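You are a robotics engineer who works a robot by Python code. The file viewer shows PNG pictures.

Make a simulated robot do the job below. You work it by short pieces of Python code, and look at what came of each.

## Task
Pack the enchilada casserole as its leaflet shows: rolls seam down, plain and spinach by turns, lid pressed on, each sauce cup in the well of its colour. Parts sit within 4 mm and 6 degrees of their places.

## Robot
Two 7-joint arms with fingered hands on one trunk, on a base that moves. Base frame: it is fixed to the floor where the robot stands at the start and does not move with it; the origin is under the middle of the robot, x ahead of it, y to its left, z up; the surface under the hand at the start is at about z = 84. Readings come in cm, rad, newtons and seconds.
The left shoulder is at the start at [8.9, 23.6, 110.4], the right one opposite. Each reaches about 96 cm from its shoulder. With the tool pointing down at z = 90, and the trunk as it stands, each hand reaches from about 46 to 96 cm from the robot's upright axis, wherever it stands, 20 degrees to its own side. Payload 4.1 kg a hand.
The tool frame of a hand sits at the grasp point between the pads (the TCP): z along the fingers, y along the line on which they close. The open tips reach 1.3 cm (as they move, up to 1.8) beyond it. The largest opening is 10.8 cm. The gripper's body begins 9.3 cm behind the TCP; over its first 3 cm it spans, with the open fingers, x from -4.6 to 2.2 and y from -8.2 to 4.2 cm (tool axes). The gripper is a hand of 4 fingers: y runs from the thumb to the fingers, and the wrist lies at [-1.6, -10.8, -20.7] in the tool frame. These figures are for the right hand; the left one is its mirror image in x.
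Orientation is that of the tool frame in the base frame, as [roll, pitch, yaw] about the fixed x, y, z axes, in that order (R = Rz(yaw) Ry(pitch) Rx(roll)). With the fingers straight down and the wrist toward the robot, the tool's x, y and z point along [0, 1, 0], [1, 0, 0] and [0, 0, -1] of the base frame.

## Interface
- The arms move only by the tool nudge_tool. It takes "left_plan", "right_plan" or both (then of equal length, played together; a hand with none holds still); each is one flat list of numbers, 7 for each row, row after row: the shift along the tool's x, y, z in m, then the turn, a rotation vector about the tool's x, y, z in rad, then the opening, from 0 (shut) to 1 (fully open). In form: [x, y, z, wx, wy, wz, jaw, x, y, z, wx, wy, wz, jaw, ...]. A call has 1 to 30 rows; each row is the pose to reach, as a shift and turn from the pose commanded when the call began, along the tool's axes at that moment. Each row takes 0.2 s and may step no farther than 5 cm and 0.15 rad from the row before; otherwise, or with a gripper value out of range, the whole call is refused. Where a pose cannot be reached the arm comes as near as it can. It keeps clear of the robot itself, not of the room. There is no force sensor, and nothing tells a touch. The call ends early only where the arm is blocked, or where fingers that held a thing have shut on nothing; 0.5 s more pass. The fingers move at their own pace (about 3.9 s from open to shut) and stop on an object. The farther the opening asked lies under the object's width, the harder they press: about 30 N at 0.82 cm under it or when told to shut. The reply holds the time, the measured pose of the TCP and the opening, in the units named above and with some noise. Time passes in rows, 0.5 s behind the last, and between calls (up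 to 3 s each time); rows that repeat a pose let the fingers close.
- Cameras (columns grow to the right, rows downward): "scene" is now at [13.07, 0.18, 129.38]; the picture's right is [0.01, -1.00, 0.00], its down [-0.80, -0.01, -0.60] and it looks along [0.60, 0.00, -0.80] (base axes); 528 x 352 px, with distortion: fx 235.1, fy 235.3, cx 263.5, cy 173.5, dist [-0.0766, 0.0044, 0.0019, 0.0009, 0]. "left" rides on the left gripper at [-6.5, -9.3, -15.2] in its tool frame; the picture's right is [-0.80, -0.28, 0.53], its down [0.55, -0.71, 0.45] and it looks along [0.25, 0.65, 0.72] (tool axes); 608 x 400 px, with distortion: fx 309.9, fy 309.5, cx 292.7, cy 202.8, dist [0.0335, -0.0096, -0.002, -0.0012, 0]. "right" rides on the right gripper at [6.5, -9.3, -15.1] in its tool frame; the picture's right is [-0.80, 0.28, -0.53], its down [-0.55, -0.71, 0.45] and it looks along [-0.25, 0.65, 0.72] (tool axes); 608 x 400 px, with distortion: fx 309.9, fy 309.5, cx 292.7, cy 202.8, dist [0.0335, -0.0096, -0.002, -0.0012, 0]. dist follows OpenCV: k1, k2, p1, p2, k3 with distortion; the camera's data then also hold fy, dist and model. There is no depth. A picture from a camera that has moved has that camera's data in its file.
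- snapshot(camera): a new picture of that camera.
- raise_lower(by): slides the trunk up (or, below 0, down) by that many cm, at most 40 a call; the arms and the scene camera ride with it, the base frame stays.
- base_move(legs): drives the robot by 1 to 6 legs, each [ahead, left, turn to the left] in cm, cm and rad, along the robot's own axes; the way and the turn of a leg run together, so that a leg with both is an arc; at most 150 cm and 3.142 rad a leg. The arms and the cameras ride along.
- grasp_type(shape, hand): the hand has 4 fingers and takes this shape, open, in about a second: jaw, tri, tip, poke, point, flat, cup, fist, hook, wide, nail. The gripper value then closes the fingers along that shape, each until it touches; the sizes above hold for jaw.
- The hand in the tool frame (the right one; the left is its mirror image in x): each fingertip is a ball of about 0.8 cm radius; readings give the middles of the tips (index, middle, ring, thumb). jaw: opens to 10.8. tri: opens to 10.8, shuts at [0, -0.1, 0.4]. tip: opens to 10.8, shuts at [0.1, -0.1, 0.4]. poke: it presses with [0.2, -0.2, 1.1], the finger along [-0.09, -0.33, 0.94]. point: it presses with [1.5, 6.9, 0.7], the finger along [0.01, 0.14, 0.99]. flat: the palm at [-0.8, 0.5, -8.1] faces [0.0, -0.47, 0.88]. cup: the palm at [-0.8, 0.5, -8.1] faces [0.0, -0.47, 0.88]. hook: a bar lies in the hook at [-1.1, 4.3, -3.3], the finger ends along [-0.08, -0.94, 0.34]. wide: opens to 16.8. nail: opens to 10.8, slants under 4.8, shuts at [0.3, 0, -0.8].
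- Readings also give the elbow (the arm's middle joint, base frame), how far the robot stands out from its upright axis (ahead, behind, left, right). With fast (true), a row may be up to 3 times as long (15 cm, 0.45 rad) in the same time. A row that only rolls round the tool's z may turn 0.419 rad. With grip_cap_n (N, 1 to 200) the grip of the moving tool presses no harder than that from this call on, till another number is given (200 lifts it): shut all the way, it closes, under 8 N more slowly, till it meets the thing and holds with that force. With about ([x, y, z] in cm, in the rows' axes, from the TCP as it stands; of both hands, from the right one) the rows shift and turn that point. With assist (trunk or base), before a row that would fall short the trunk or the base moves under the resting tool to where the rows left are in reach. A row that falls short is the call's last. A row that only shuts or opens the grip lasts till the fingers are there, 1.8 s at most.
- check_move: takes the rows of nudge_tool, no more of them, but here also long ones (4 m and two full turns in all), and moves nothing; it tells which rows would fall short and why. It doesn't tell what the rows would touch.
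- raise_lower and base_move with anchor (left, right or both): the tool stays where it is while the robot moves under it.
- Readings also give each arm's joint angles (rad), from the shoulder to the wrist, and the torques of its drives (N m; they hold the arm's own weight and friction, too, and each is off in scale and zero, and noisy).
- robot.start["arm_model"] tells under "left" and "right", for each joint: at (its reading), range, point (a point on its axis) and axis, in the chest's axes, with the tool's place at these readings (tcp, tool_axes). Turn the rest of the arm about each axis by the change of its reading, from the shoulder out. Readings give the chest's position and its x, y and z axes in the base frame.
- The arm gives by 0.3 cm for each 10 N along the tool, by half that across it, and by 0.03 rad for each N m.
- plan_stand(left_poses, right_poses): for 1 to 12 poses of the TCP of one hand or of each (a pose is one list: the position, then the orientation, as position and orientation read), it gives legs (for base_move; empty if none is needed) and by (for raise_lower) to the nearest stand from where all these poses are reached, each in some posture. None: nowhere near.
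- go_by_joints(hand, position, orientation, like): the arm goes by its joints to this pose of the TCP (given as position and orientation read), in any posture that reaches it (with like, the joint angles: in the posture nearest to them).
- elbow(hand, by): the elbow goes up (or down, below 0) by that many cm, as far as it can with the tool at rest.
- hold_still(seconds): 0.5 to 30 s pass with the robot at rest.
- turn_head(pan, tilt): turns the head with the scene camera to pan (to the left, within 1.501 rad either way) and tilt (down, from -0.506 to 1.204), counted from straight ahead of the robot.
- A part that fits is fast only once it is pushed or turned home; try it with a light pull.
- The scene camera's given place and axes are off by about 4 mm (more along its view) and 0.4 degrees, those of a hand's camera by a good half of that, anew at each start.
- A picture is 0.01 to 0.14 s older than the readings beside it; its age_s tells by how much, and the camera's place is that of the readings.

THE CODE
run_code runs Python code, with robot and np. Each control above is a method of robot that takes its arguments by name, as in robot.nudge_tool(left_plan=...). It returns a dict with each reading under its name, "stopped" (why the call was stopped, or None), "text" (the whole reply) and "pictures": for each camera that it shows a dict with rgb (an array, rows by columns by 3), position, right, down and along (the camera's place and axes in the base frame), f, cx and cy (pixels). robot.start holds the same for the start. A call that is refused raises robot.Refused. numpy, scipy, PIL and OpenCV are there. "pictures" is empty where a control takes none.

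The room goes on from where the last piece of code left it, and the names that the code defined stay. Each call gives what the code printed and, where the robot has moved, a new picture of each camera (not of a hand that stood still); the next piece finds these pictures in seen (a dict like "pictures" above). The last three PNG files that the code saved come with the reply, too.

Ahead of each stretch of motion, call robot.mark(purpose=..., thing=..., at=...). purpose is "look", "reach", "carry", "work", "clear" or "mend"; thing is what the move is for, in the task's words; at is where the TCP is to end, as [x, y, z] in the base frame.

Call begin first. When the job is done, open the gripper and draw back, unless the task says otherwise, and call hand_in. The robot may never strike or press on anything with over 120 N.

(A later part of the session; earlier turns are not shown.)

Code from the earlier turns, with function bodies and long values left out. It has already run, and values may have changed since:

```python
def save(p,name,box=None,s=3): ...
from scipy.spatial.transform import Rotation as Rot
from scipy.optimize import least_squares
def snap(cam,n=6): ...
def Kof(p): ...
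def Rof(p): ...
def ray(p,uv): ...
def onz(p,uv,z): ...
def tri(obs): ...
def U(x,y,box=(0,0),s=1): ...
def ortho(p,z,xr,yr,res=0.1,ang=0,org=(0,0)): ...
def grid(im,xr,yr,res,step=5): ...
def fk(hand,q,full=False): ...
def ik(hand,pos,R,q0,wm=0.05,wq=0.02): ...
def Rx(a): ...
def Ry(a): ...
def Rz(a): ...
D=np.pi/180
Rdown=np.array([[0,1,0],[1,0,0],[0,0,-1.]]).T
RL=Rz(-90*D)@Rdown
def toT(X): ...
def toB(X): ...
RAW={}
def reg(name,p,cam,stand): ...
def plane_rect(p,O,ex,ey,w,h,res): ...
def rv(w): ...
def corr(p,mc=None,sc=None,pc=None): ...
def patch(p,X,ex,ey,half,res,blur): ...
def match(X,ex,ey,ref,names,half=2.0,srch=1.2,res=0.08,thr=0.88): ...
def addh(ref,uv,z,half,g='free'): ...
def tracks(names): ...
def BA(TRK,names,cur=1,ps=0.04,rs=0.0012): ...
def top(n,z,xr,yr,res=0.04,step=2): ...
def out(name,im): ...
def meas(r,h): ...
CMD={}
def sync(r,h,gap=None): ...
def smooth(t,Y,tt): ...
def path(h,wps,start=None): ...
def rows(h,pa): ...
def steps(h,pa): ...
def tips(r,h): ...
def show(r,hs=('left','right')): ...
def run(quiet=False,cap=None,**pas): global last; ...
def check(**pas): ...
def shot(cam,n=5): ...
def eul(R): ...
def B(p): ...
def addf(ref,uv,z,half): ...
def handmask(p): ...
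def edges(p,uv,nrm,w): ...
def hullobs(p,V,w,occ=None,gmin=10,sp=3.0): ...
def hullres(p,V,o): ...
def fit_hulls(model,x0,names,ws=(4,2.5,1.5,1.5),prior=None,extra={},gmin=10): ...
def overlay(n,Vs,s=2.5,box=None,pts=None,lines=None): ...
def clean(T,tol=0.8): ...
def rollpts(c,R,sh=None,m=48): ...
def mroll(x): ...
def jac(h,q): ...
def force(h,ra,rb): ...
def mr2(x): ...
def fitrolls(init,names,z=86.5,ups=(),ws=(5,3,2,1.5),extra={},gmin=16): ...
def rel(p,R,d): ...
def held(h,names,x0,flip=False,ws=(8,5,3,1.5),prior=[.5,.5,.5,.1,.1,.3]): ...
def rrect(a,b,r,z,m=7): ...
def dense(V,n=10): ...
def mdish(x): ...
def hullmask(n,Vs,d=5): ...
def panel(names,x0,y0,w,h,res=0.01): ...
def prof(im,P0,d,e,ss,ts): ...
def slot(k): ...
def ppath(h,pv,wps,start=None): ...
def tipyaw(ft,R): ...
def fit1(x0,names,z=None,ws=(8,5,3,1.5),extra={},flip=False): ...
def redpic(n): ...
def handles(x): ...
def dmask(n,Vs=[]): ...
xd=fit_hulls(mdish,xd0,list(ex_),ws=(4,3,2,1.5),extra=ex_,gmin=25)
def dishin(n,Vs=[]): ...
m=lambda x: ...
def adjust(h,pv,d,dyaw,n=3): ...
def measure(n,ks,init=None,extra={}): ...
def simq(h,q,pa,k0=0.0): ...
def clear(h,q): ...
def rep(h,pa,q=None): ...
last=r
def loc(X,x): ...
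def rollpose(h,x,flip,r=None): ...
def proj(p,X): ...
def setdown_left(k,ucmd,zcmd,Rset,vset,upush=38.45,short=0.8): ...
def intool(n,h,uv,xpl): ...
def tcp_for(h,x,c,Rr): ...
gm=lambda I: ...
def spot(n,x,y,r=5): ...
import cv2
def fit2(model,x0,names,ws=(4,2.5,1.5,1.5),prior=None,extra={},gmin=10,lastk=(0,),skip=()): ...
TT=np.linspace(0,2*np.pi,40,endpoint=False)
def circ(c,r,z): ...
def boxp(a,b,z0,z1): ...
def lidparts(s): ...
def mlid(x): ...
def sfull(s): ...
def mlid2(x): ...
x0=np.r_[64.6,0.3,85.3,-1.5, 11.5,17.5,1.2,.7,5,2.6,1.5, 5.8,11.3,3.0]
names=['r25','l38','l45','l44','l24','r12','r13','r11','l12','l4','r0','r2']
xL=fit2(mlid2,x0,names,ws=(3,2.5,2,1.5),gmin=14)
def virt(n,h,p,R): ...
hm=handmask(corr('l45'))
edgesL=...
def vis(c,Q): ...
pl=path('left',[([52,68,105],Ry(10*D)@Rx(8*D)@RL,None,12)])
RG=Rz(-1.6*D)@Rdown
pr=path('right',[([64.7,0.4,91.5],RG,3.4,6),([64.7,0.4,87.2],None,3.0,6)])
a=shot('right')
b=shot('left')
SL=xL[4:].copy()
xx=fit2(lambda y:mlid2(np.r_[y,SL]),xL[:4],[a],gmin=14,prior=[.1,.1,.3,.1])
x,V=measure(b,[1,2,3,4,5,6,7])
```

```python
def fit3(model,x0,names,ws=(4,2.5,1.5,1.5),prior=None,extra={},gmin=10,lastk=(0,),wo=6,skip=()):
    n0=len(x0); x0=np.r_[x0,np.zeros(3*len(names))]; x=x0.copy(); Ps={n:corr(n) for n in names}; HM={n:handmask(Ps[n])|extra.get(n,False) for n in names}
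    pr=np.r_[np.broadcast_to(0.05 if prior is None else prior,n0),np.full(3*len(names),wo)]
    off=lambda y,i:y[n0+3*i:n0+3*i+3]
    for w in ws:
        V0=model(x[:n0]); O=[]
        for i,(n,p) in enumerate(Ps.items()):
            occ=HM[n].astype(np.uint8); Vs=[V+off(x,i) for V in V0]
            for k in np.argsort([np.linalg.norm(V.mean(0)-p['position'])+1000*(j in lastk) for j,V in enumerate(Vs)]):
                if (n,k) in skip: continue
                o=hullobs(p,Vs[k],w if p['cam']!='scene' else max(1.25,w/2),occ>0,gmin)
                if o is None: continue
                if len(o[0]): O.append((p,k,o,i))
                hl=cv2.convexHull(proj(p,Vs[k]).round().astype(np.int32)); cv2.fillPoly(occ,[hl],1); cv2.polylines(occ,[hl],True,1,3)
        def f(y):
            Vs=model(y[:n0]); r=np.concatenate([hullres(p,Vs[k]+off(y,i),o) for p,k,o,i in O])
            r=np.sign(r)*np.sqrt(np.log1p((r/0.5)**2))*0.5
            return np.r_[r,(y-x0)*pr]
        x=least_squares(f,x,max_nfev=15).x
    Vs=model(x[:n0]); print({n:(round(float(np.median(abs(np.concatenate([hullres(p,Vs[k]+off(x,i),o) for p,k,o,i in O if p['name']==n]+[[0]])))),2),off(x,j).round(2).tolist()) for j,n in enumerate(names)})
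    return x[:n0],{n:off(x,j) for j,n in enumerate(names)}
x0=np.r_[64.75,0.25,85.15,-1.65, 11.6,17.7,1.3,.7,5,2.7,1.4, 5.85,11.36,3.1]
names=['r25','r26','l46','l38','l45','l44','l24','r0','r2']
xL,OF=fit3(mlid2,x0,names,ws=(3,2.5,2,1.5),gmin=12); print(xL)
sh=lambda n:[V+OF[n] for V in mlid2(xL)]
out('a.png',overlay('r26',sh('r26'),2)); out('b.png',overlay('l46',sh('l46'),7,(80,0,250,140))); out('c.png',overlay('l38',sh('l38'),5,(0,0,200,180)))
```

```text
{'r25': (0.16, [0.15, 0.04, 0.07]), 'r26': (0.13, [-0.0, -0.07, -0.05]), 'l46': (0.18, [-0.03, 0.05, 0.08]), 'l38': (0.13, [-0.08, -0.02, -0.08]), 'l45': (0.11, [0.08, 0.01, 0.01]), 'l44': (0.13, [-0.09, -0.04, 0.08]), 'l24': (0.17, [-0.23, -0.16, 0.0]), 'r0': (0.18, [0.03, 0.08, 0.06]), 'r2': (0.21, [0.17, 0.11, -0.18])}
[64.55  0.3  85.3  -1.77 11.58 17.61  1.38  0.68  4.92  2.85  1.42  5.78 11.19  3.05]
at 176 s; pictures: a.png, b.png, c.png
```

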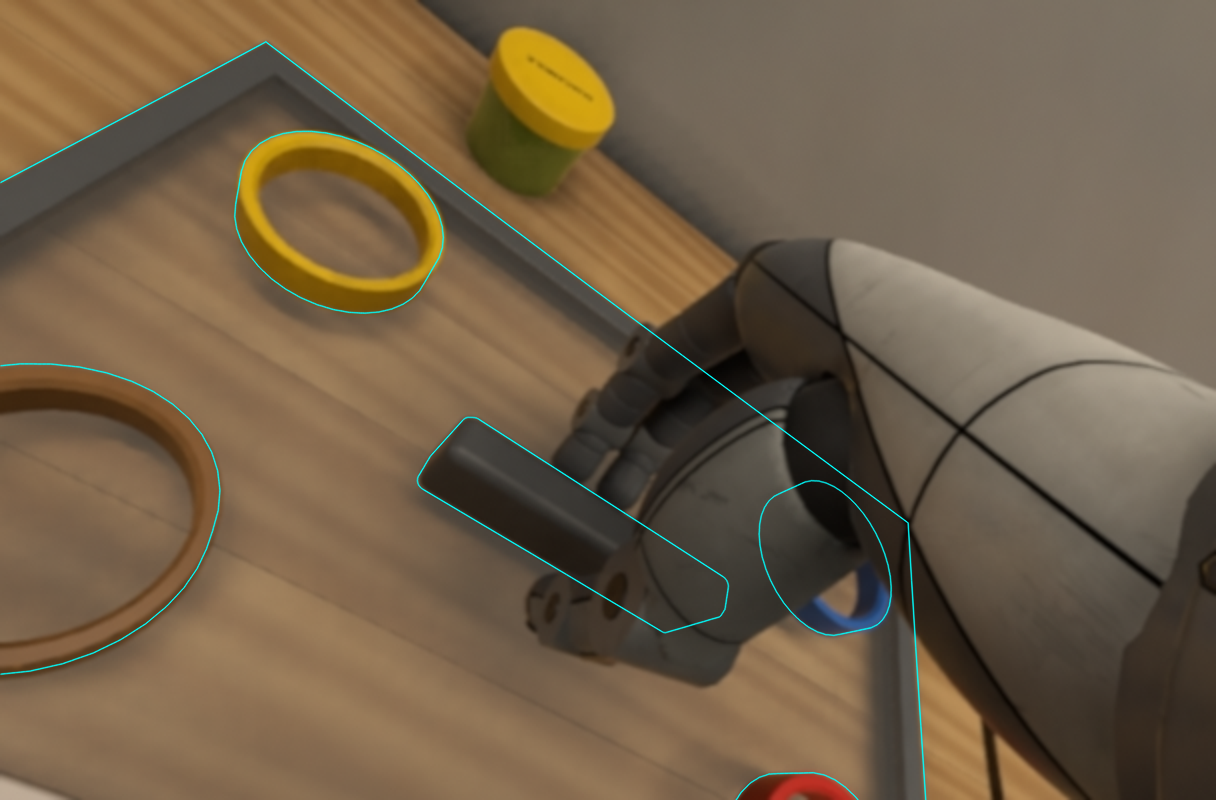

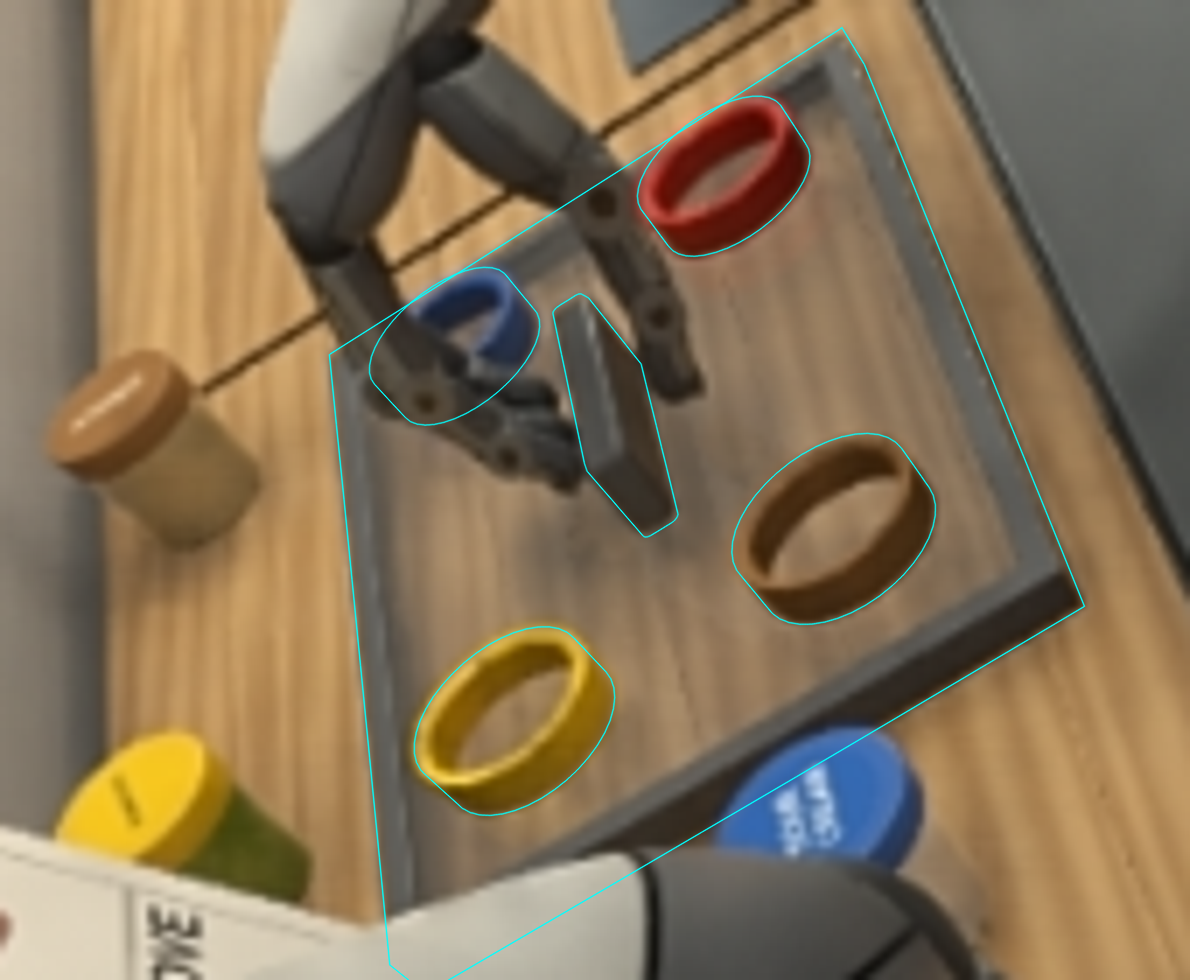

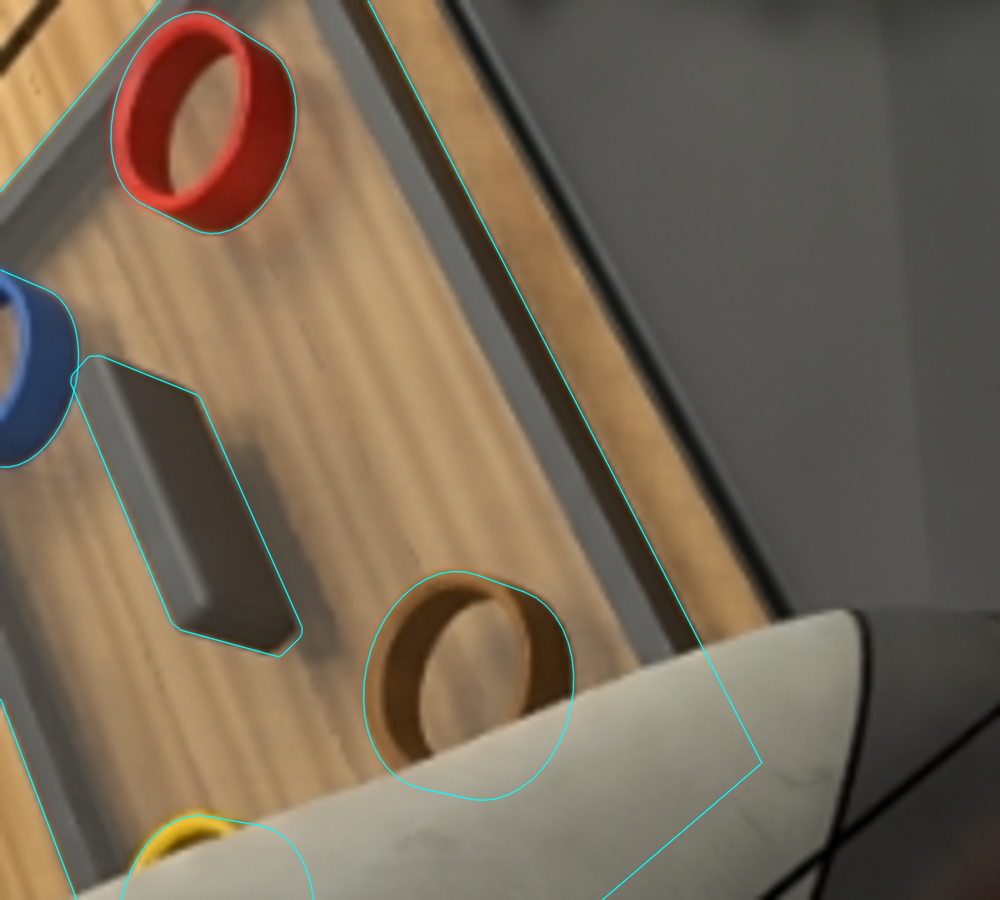

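```python
SL=xL[4:].copy(); LPARTS=lidparts(sfull(SL))
robot.mark(purpose='reach',thing='lid',at=B(CMD['right'][0]))
CMD['right'][2]=0
run(right=path('right',[(None,None,0,2)]),cap=25)
a=shot('right')
def lid6(y): 
    R=Rz(y[3]*D)@Ry(y[4]*D)@Rx(y[5]*D); return [V@R.T+y[:3] for V in LPARTS]
y0=fit2(lid6,np.r_[xL[:4],0,0],['r26'],gmin=12); print(y0)
y1=fit2(lid6,y0,[a],ws=(8,5,3,1.5),gmin=12); print(y1)
out('a.png',overlay(a,lid6(y1),2,pts=tips(last,'right')))
p=CMD['right'][0]
pr=path('right',[(p+[0,0,2],None,None,3),(p+[-5,2,8],None,None,4),([42,30,97],None,None,11),([38.4,49.3,94.5],Rz(-0.1*D)@Rdown,None,9)])
rep('right',pr); check(right=pr)
```

```text
t 178.5 stopped None chest [ -9.43  22.22 129.71]
right p [64.76  0.52 87.17] err [ 0.06  0.12 -0.03] rot err [ 0.    0.15 -0.28] gap 1.1 elbow [ 23.98 -18.09 106.97]
   q [ 0.7   0.59 -0.81  1.48  0.41 -1.14  0.92] tips [[0.72, 1.24, 0.4], [-1.06, 1.37, 0.35], [-2.72, 1.28, -0.03], [0.01, -1.5, 0.27]]
shot r27
{'r26': (0.11, '412530')}
[64.53  0.16 85.27 -1.57  0.14  0.29]
{'r27': (0.1, '412530')}
[64.77  0.13 85.37 -1.83  0.13  0.3 ]
  right q [ 1.04 -0.21 -1.32  1.49  0.3  -1.82  1.67] elbow [ 26.87  14.27 109.33] margin 0.04 err 0.000 clear 9.3
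right (27, np.float64(3.58), 0.004)
every row is in reach
right fingertips at the last pose, as now bent (base frame): [[54.5, 33.5, 94.2], [54.0, 31.8, 94.2], [53.3, 30.1, 94.6], [51.8, 33.6, 94.3]]
at 178 s; pictures: scene, right, a.png
```

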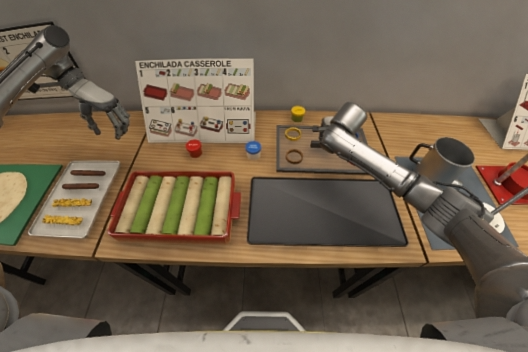

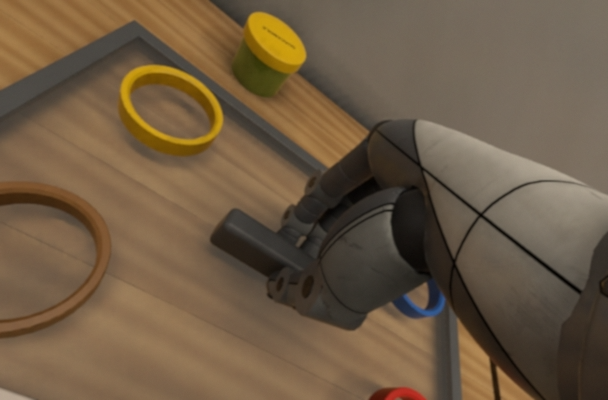

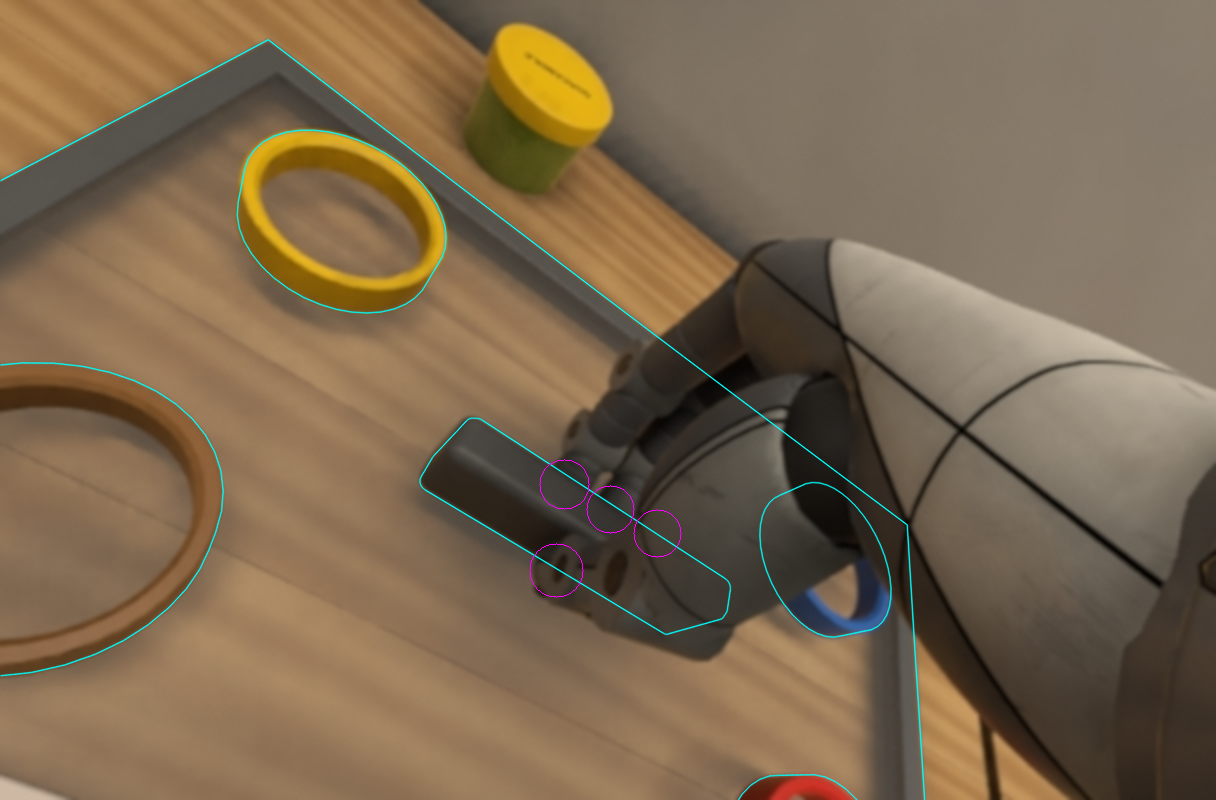

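```python
pr=path('right',[(p+[0,0,2],None,None,3),([58.5,2,95],None,None,4),([42,27,97],None,None,11),([38.4,49.5,94.2],Rz(0.0*D)@Rdown,None,10)])
print(steps('right',pr), [(w[0][:2]+[11.6,17.6]).round(0).tolist() for w in pr[5:14]])
robot.mark(purpose='carry',thing='lid',at=B(pr[-1][0]))
run(right=pr)
a=shot('right'); b=shot('left'); c=shot('scene')
p0,R0=meas(RAW['r27']['state'],'right'); p1,R1=meas(RAW[a]['state'],'right')
def movepose(y,p0,R0,p1,R1):
    M=R1@R0.T; R=M@Rz(y[3]*D)@Ry(y[4]*D)@Rx(y[5]*D); return np.r_[p1+M@(y[:3]-p0),Rot.from_matrix(R).as_euler('ZYX')/D]
yp=movepose(y1,p0,R0,p1,R1); print(yp)
ya=fit2(lid6,yp,[a],ws=(8,5,3,1.5),gmin=12); print(ya)
out('a.png',overlay(a,lid6(ya),2)); out('b.png',overlay(b,lid6(ya)+mdish(xd),2))
```

```text
(28, np.float64(3.23), 0.004) [[72.0, 19.0], [70.0, 20.0], [69.0, 21.0], [67.0, 22.0], [65.0, 24.0], [63.0, 26.0], [61.0, 29.0], [60.0, 31.0], [58.0, 34.0]]
t 184.6 stopped None chest [ -9.4   22.57 129.51]
right p [38.51 49.57 94.38] err [0.11 0.07 0.18] rot err [-0.17  0.26 -0.44] gap 1.05 elbow [ 32.61  14.33 119.69]
   q [ 1.38 -0.11 -1.59  1.56  0.69 -1.63  2.03] tips [[0.89, 1.26, 0.39], [-1.06, 1.37, 0.35], [-2.72, 1.19, 0.0], [0.01, -1.5, 0.27]]
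shot r28
shot l47
shot sc23
[38.53 49.17 92.58 -0.4   0.24  0.13]
{'r28': (0.22, '412530')}
[38.83 49.13 92.24 -0.39  0.65  1.49]
at 185 s; pictures: scene, right, a.png, b.png
```

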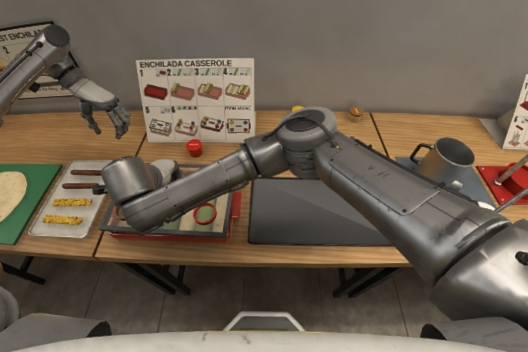

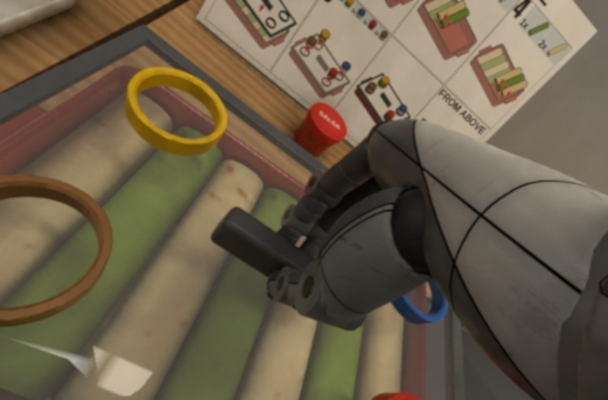

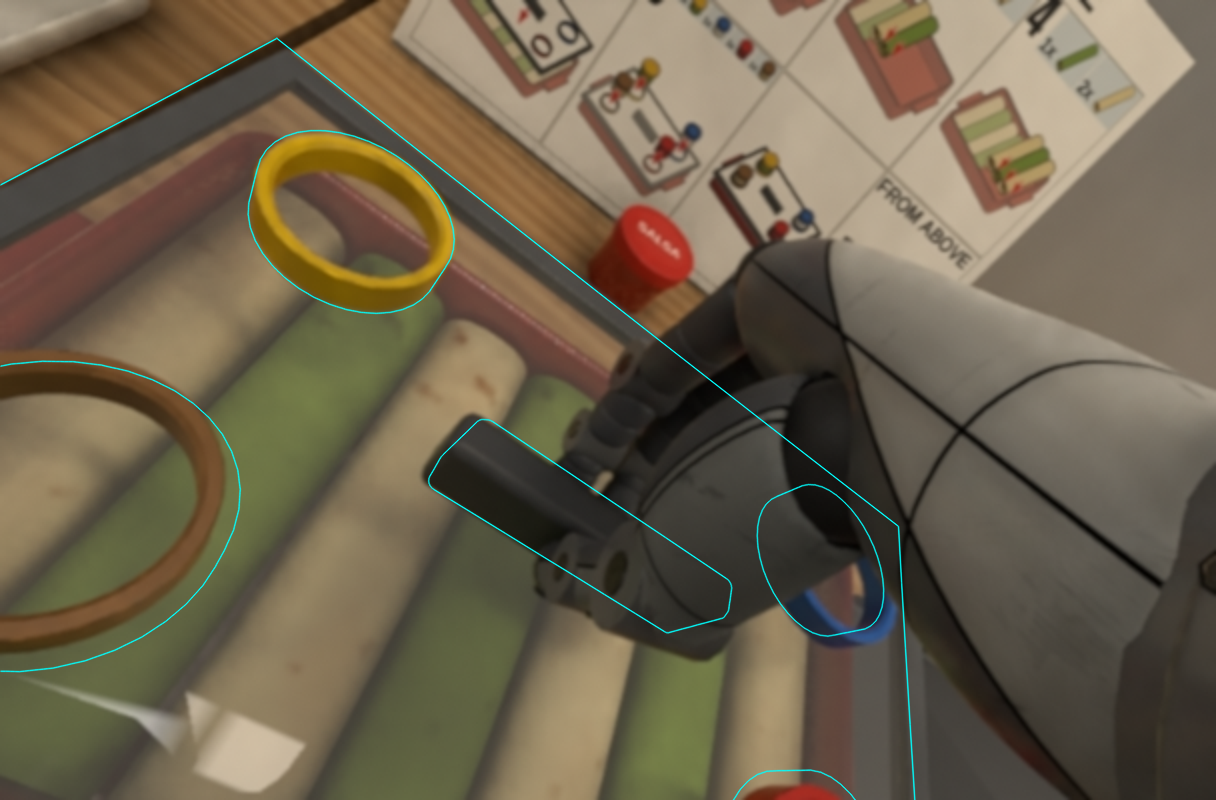

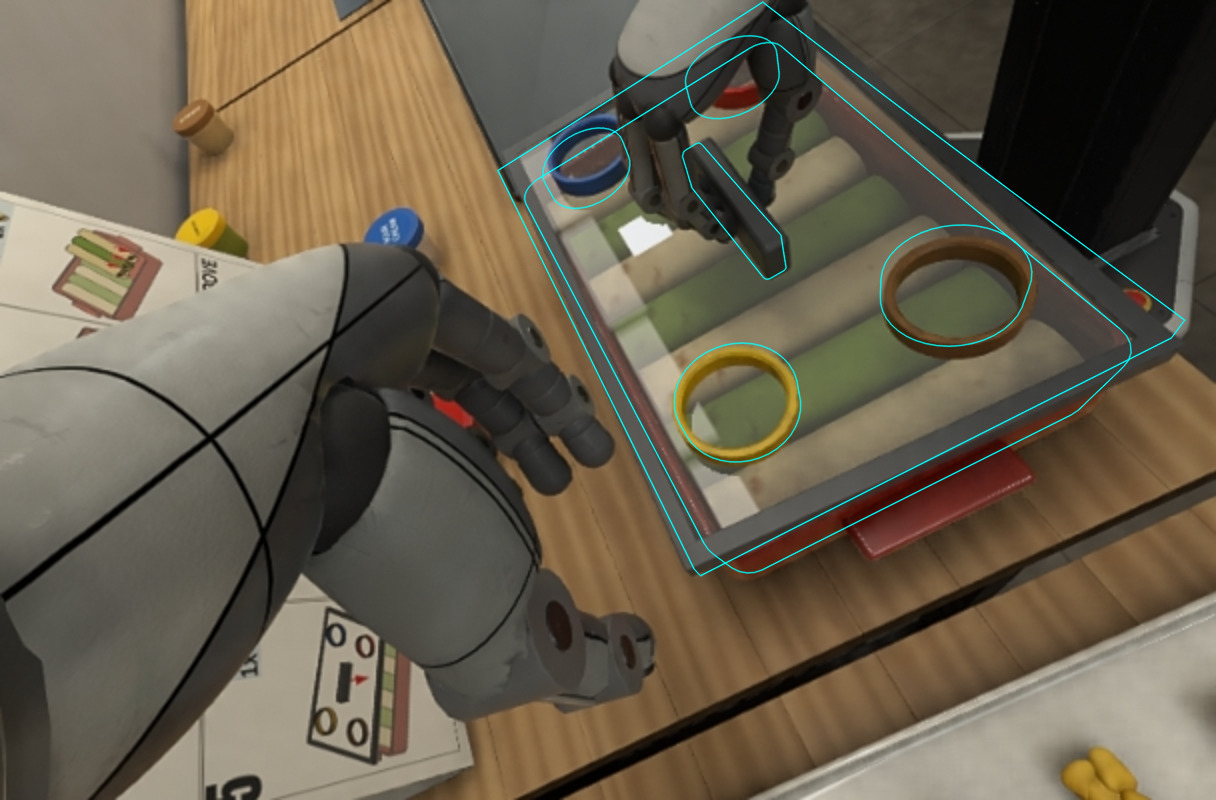

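```python
def lidR(y): return Rz(y[3]*D)@Ry(y[4]*D)@Rx(y[5]*D)
a_,b_,hs,ha,hb,hh,hr,ru,rv,rr=SL
obs=[('r28',[ru,rv,hr],(353,210)),('r28',[a_,b_,0],(293,52)),('l47',[ru,rv,hr],(736,402)),('l47',[-ru,rv,hr],(962,286)),('l47',[ru,-rv,hr],(585,148)),('l47',[a_,b_,0],(692,565)),('l47',[a_,-b_,0],(497,152)),('r28',[0,hb,hh],(458,425))]
Cs={n:corr(n) for n in ('r28','l47')}
f=lambda y:np.concatenate([proj(Cs[n],(lidR(y)@np.array(X)+y[:3])[None])[0]-(np.array(q)/2-.25) for n,X,q in obs])
ym=least_squares(f,yp).x; print(ym,f(ym))
yb=fit2(lid6,ym,['l47'],ws=(4,3,2,1.5),gmin=10); print(yb)
ya=fit2(lid6,ym,['r28'],ws=(5,3,2,1.5),gmin=10); print(ya)
yj,OF=fit3(lid6,(ya+yb)/2,['r28','l47'],ws=(3,2,1.5),gmin=10); print(yj)
out('a.png',overlay('r28',lid6(ya),2)); out('b.png',overlay('l47',lid6(yb),2))
```

```text
Traceback (most recent call last):
  File "code97", line 4, in <module>
    Cs={n:corr(n) for n in ('r28','l47')}
          ~~~~^^^
  File "code8", line 11, in corr
    pos=p['position']+m[:3]@R; R=rv(m[3:]).T@R
                                 ~~^^^^^^^
TypeError: 'numpy.float64' object is not callable
at 185 s; pictures: none, as the robot has not moved
```

```python
WU,WV,WR,WH=ru,rv,rr,hr
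def rv(w): return cv2.Rodrigues(np.array(w,float))[0]
Cs={n:corr(n) for n in ('r28','l47')}
f=lambda y:np.concatenate([proj(Cs[n],(lidR(y)@np.array(X)+y[:3])[None])[0]-(np.array(q)/2-.25) for n,X,q in obs])
ym=least_squares(f,yp).x; print(ym,f(ym))
yb=fit2(lid6,ym,['l47'],ws=(4,3,2,1.5),gmin=10); print(yb)
ya=fit2(lid6,ym,['r28'],ws=(5,3,2,1.5),gmin=10); print(ya)
yj,OF=fit3(lid6,(ya+yb)/2,['r28','l47'],ws=(3,2,1.5),gmin=10); print(yj)
out('a.png',overlay('r28',lid6(ya),2)); out('b.png',overlay('l47',lid6(yb),2))
```

```text
[38.47 49.39 92.47 -2.51  0.15 -1.37] [ 2.96  0.19 -5.   -0.15 -0.69 -1.6  -2.03  0.82  1.54 -1.42 -1.44  2.64  1.85 -0.94  0.49  0.54]
{'l47': (0.2, '241350')}
[38.61 49.49 92.6  -2.67  0.11 -0.62]
{'r28': (0.12, '412530')}
[38.62 49.35 92.43 -2.44  0.45 -0.55]
{'r28': (0.21, [-0.01, -0.07, -0.09]), 'l47': (0.25, [0.01, 0.07, 0.09])}
[38.63 49.42 92.51 -2.52  0.25 -0.61]
at 185 s; pictures: a.png, b.png
```

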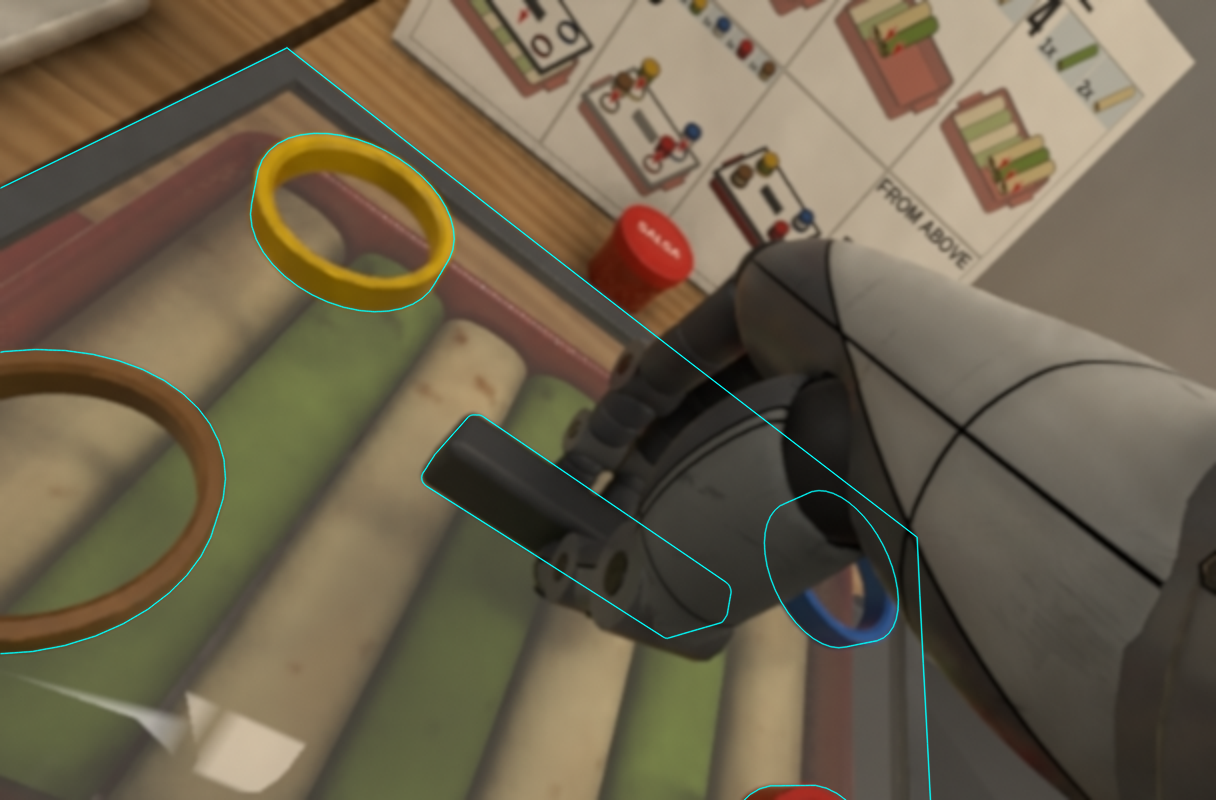

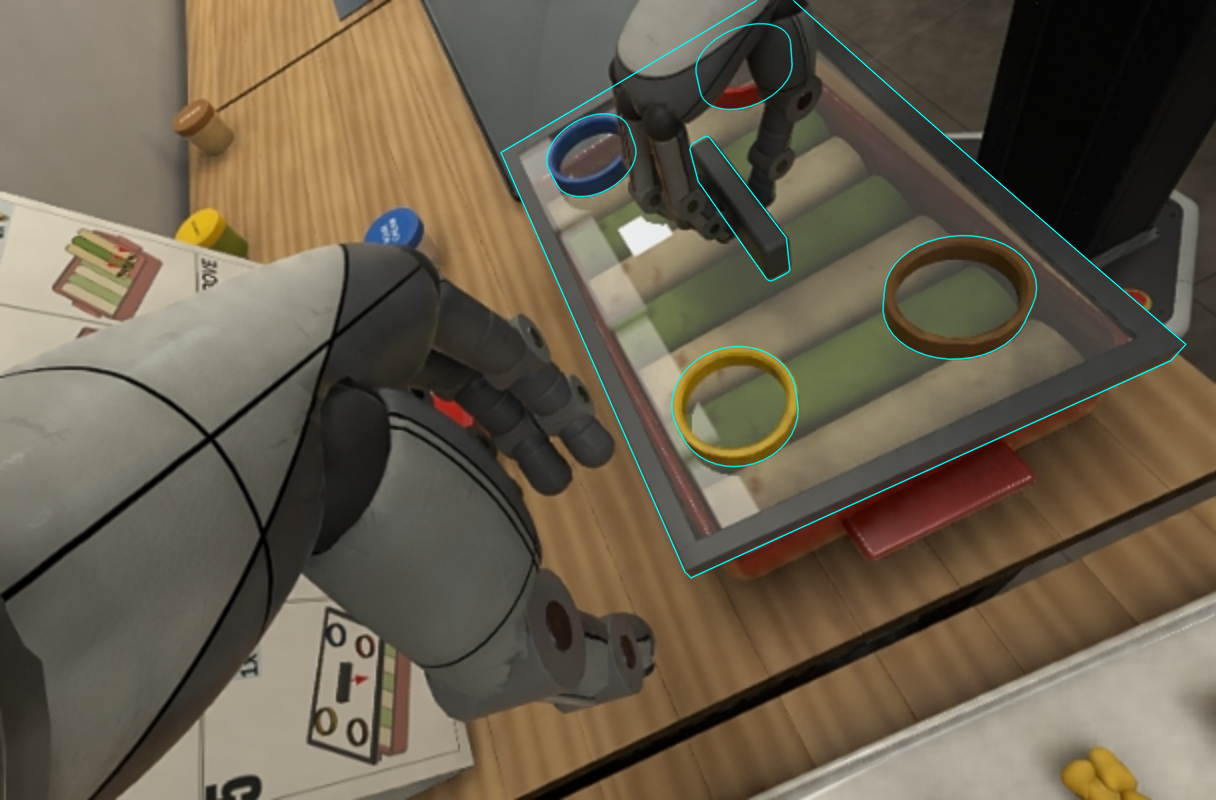

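```python
for n in('l46','l47'): print(corr(n)['position'],corr(n)['along'].round(4))
g=lambda n:cv2.cvtColor(RAW[n]['rgb'],cv2.COLOR_RGB2GRAY)
m=np.zeros((400,608),np.uint8)
cv2.fillPoly(m,[np.array([[100,5],[205,5],[240,100],[330,290],[360,305],[520,262],[600,205],[604,230],[280,390],[245,390],[245,365],[335,345],[325,220],[225,130],[215,100],[130,100],[125,60]])],1)
pts0=cv2.goodFeaturesToTrack(g('l46'),60,0.003,10,mask=m); pts1,st,_=cv2.calcOpticalFlowPyrLK(g('l46'),g('l47'),pts0,None,winSize=(15,15),maxLevel=0)
d=(pts1-pts0)[:,0]; print(np.median(d,0),np.median(abs(d-np.median(d,0)),0))
for q in [(435,275),(513,238),(170,350),(100,62),(60,135),(550,385)]:
    q1,_,_=cv2.calcOpticalFlowPyrLK(g('l46'),g('l47'),np.float32([[q]]),None,winSize=(15,15),maxLevel=0); print(q,q1[0,0]-q)
save(RAW['l46'],'a.png',(250,10,590,300),3.5)
```

```text
[ 48.14  75.08 122.03] [ 0.1  -0.55 -0.83]
[ 48.16  75.08 121.98] [ 0.1  -0.55 -0.83]
[-0.61  0.53] [10.71 14.36]
(435, 275) [ 0.74 -0.75]
(513, 238) [-29.91  16.01]
(170, 350) [-0.23 -0.04]
(100, 62) [-0.3  -0.54]
(60, 135) [-0.84 -0.32]
(550, 385) [ 0.36 -0.6 ]
at 185 s; pictures: a.png
```

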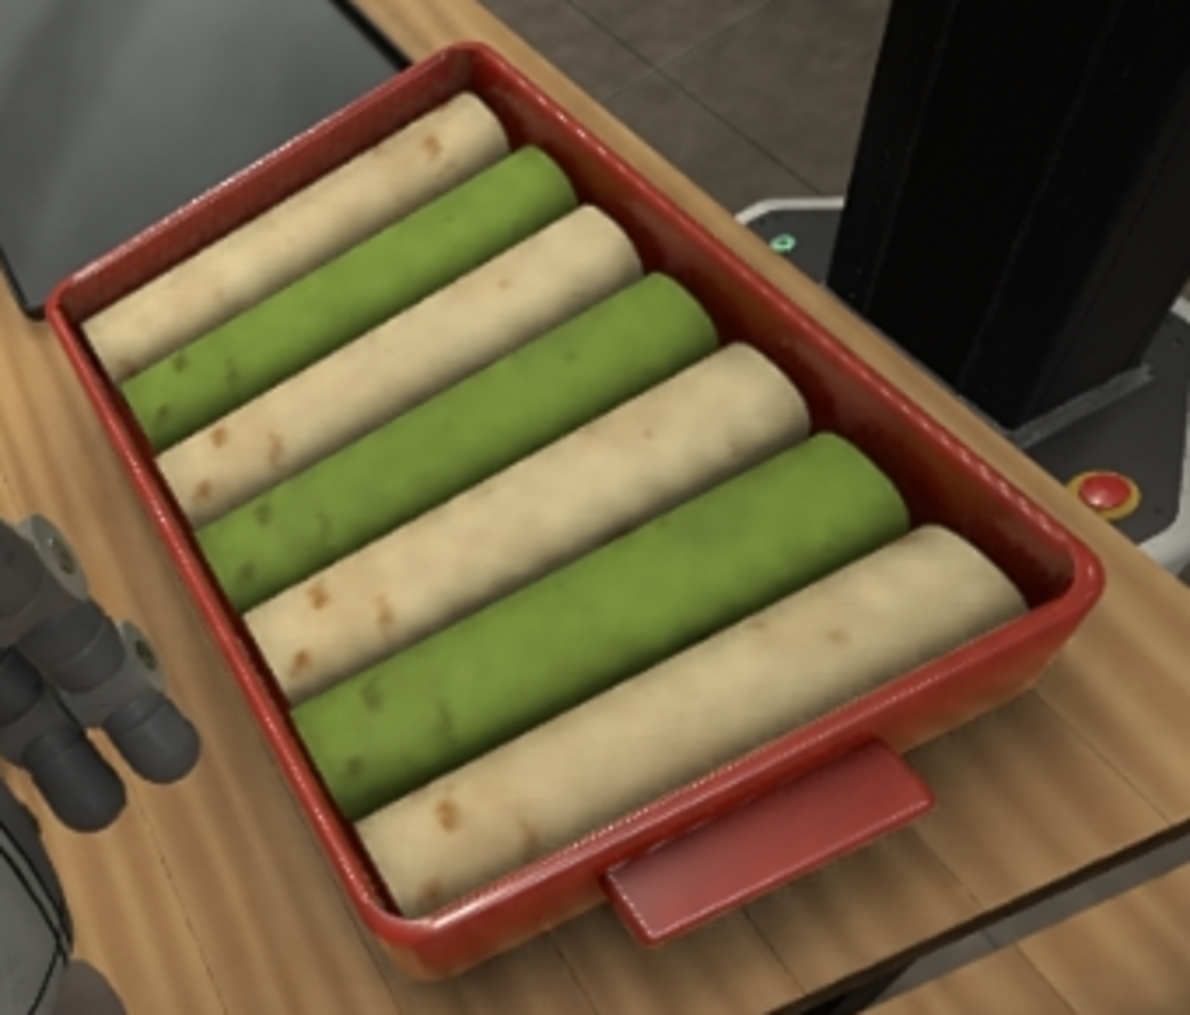

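```python
def lidmask(n,y,fw=1.45,grow=2):
    p=corr(n); H_,W_=p['rgb'].shape[:2]; m=np.zeros((H_,W_),np.uint8); R=lidR(y); a,b,hs=SL[:3]
    parts=[LPARTS[1]]
    for t0,t1 in zip(np.linspace(-1,1,13)[:-1],np.linspace(-1,1,13)[1:]):
        for s in(-1,1):
            parts.append(np.array([[s*uu,t*b,z] for t in(t0,t1) for uu,z in((a,0),(a-fw,0),(a-fw,-.4),(a,-hs),(a-.3,-hs))]))
            parts.append(np.array([[t*a,s*vv,z] for t in(t0,t1) for vv,z in((b,0),(b-fw,0),(b-fw,-.4),(b,-hs),(b-.3,-hs))]))
    for su in(-1,1):
        for sv in(-1,1):
            for t0,t1 in zip(TT,np.roll(TT,-1)):
                parts.append(np.array([[su*WU+r*np.cos(t),sv*WV+r*np.sin(t),z] for t in(t0,t1) for r in(WR,WR-.45) for z in(0,WH)]))
    for V in parts:
        uv=proj(p,V@R.T+y[:3])
        if (abs(uv)<3000).all(): cv2.fillPoly(m,[cv2.convexHull(uv.round().astype(np.int32))],1)
    return cv2.dilate(m,np.ones((2*grow+1,)*2,np.uint8))>0
LM=lidmask('r28',ya)
dm=lambda y:mdish(np.r_[y[:3],xd[3:6],xd[6]+y[3],xd[7]])
d28=fit2(dm,np.r_[xd[:3],0],[redpic('r28')],ws=(6,4,2,1.5),extra={'r28R':LM},gmin=15,prior=[.1,.1,.1,.3]); print('r28',d28)
d28b=fit2(dm,d28,['r28'],ws=(3,2,1.5),extra={'r28':LM},gmin=5,prior=[.1,.1,.1,.3]); print('r28 rgb',d28b)
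d46=fit2(dm,np.r_[xd[:3],0],[redpic('l46')],ws=(4,2,1.5),gmin=25,prior=[.1,.1,.1,.3]); print('l46',d46)
d46b=fit2(dm,d46,['l46'],ws=(2,1.5),gmin=10,prior=[.1,.1,.1,.3]); print('l46 rgb',d46b)
im=overlay('r28',dm(d28b),2); im[np.kron(LM,np.ones((2,2),bool))]//=2; out('a.png',im)
out('b.png',overlay('l46',dm(d46b),3.5,(250,10,590,300)))
```

```text
{'r28R': (0.19, '0')}
r28 [38.34 49.26 -0.43 -0.01]
{'r28': (0.1, '0')}
r28 rgb [38.52 49.29 -0.37 -0.1 ]
{'l46R': (0.1, '0')}
l46 [38.33 49.24 -0.18 -0.08]
{'l46': (0.22, '0')}
l46 rgb [38.3  49.08 -0.11 -0.1 ]
at 185 s; pictures: a.png, b.png
```

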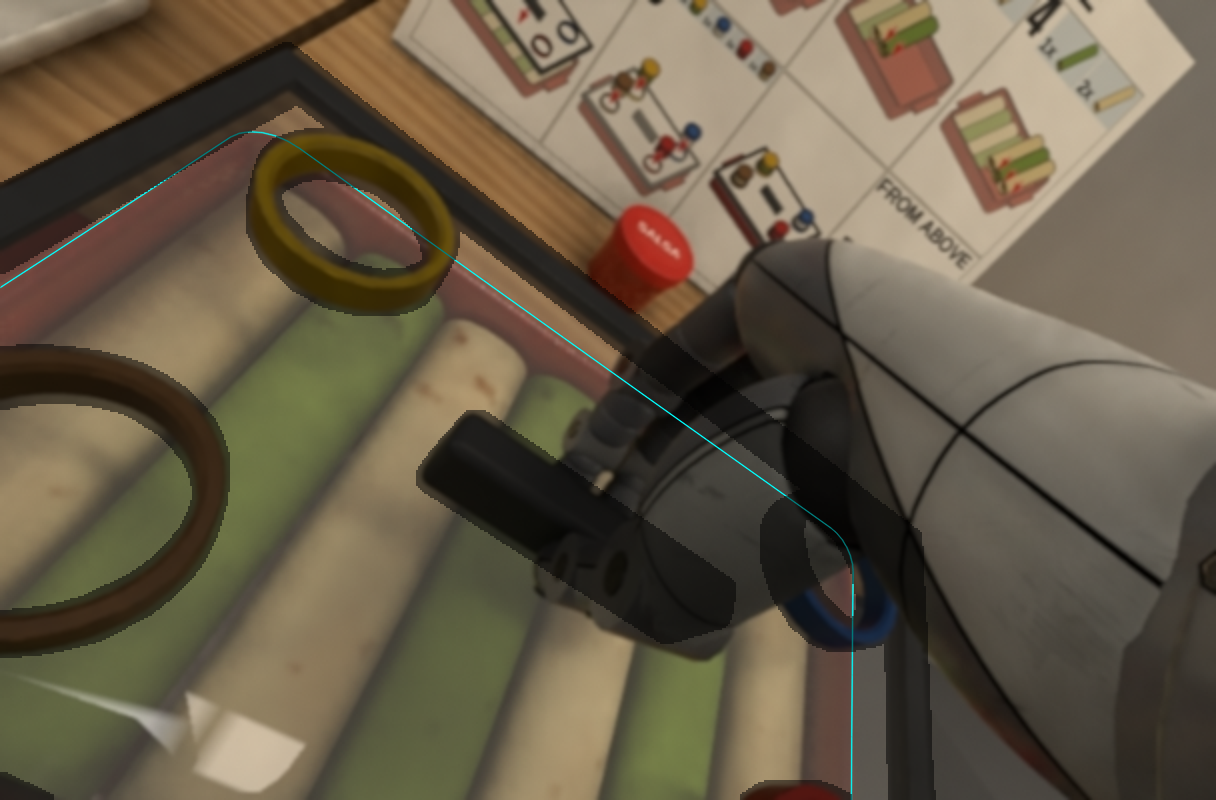

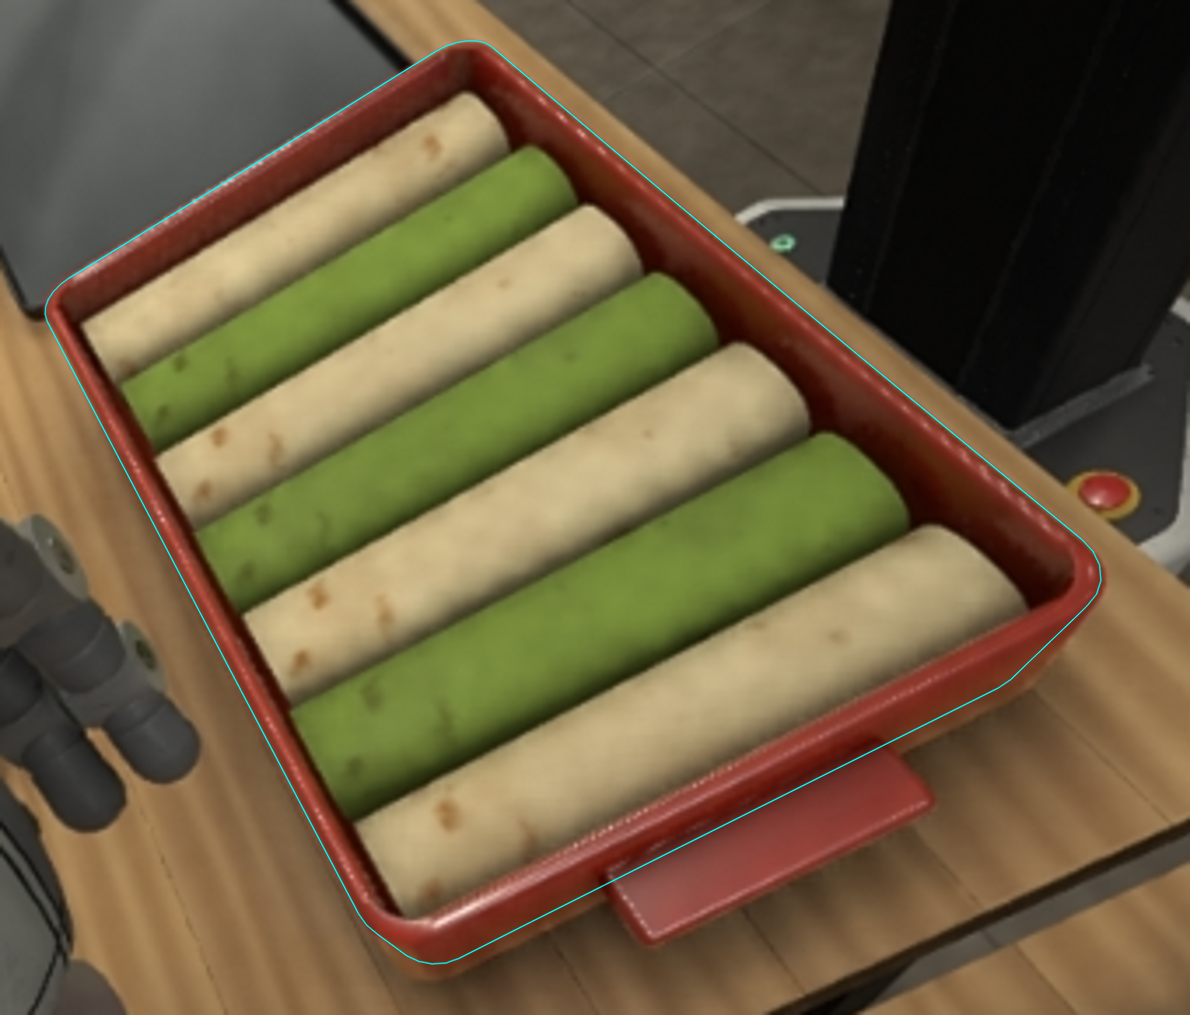

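```python
p1,R1=meas(last,'right'); PVD=R1.T@(yj[:3]-p1); print(PVD)
def lidmove(d,w=(0,0,0),n=3):
    p,R,g=CMD['right']; return run(right=ppath('right',PVD,[(p+R@PVD+d,rv(np.array(w)*D)@R,None,n)]))
robot.mark(purpose='carry',thing='lid',at=B(CMD['right'][0]+[-.26,-.17,-2.7]))
rA=last
lidmove([-0.26,-0.17,-1.3],(0.7,-0.2,2.4),5)
def lidlook(y):
    a=shot('right'); b=shot('left')
    yb=fit2(lid6,y,[b],ws=(6,4,3,2,1.5),gmin=10); print('left ',yb)
    ya=fit2(lid6,yb,[a],ws=(6,4,3,2,1.5),gmin=10); print('right',ya)
    return a,b,ya,yb
a,b,ya,yb=lidlook(np.r_[38.35,49.3,91.25,-0.2,0,0])
out('a.png',overlay(a,lid6(ya)+dm(d28b),2)); out('b.png',overlay(b,lid6(yb)+dm(d46),3.5,(240,0,600,300)))
```

```text
[-0.14  0.13  1.87]
t 186.1 stopped None chest [ -9.46  22.5  129.74]
right p [38.35 49.31 93.02] err [0.22 0.01 0.12] rot err [ 0.1   0.25 -0.55] gap 1.09 elbow [ 32.63  13.61 120.52]
   q [ 1.4  -0.09 -1.65  1.58  0.69 -1.56  2.06] tips [[0.89, 1.26, 0.39], [-1.06, 1.37, 0.35], [-2.73, 1.24, -0.07], [0.01, -1.5, 0.27]]
shot r29
shot l48
{'l48': (0.23, '241350')}
left  [38.32 49.3  91.26 -0.22 -0.17 -0.66]
{'r29': (0.17, '412530')}
right [38.09 49.03 91.59  0.87  1.92  0.74]
at 186 s; pictures: scene, right, a.png, b.png
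```

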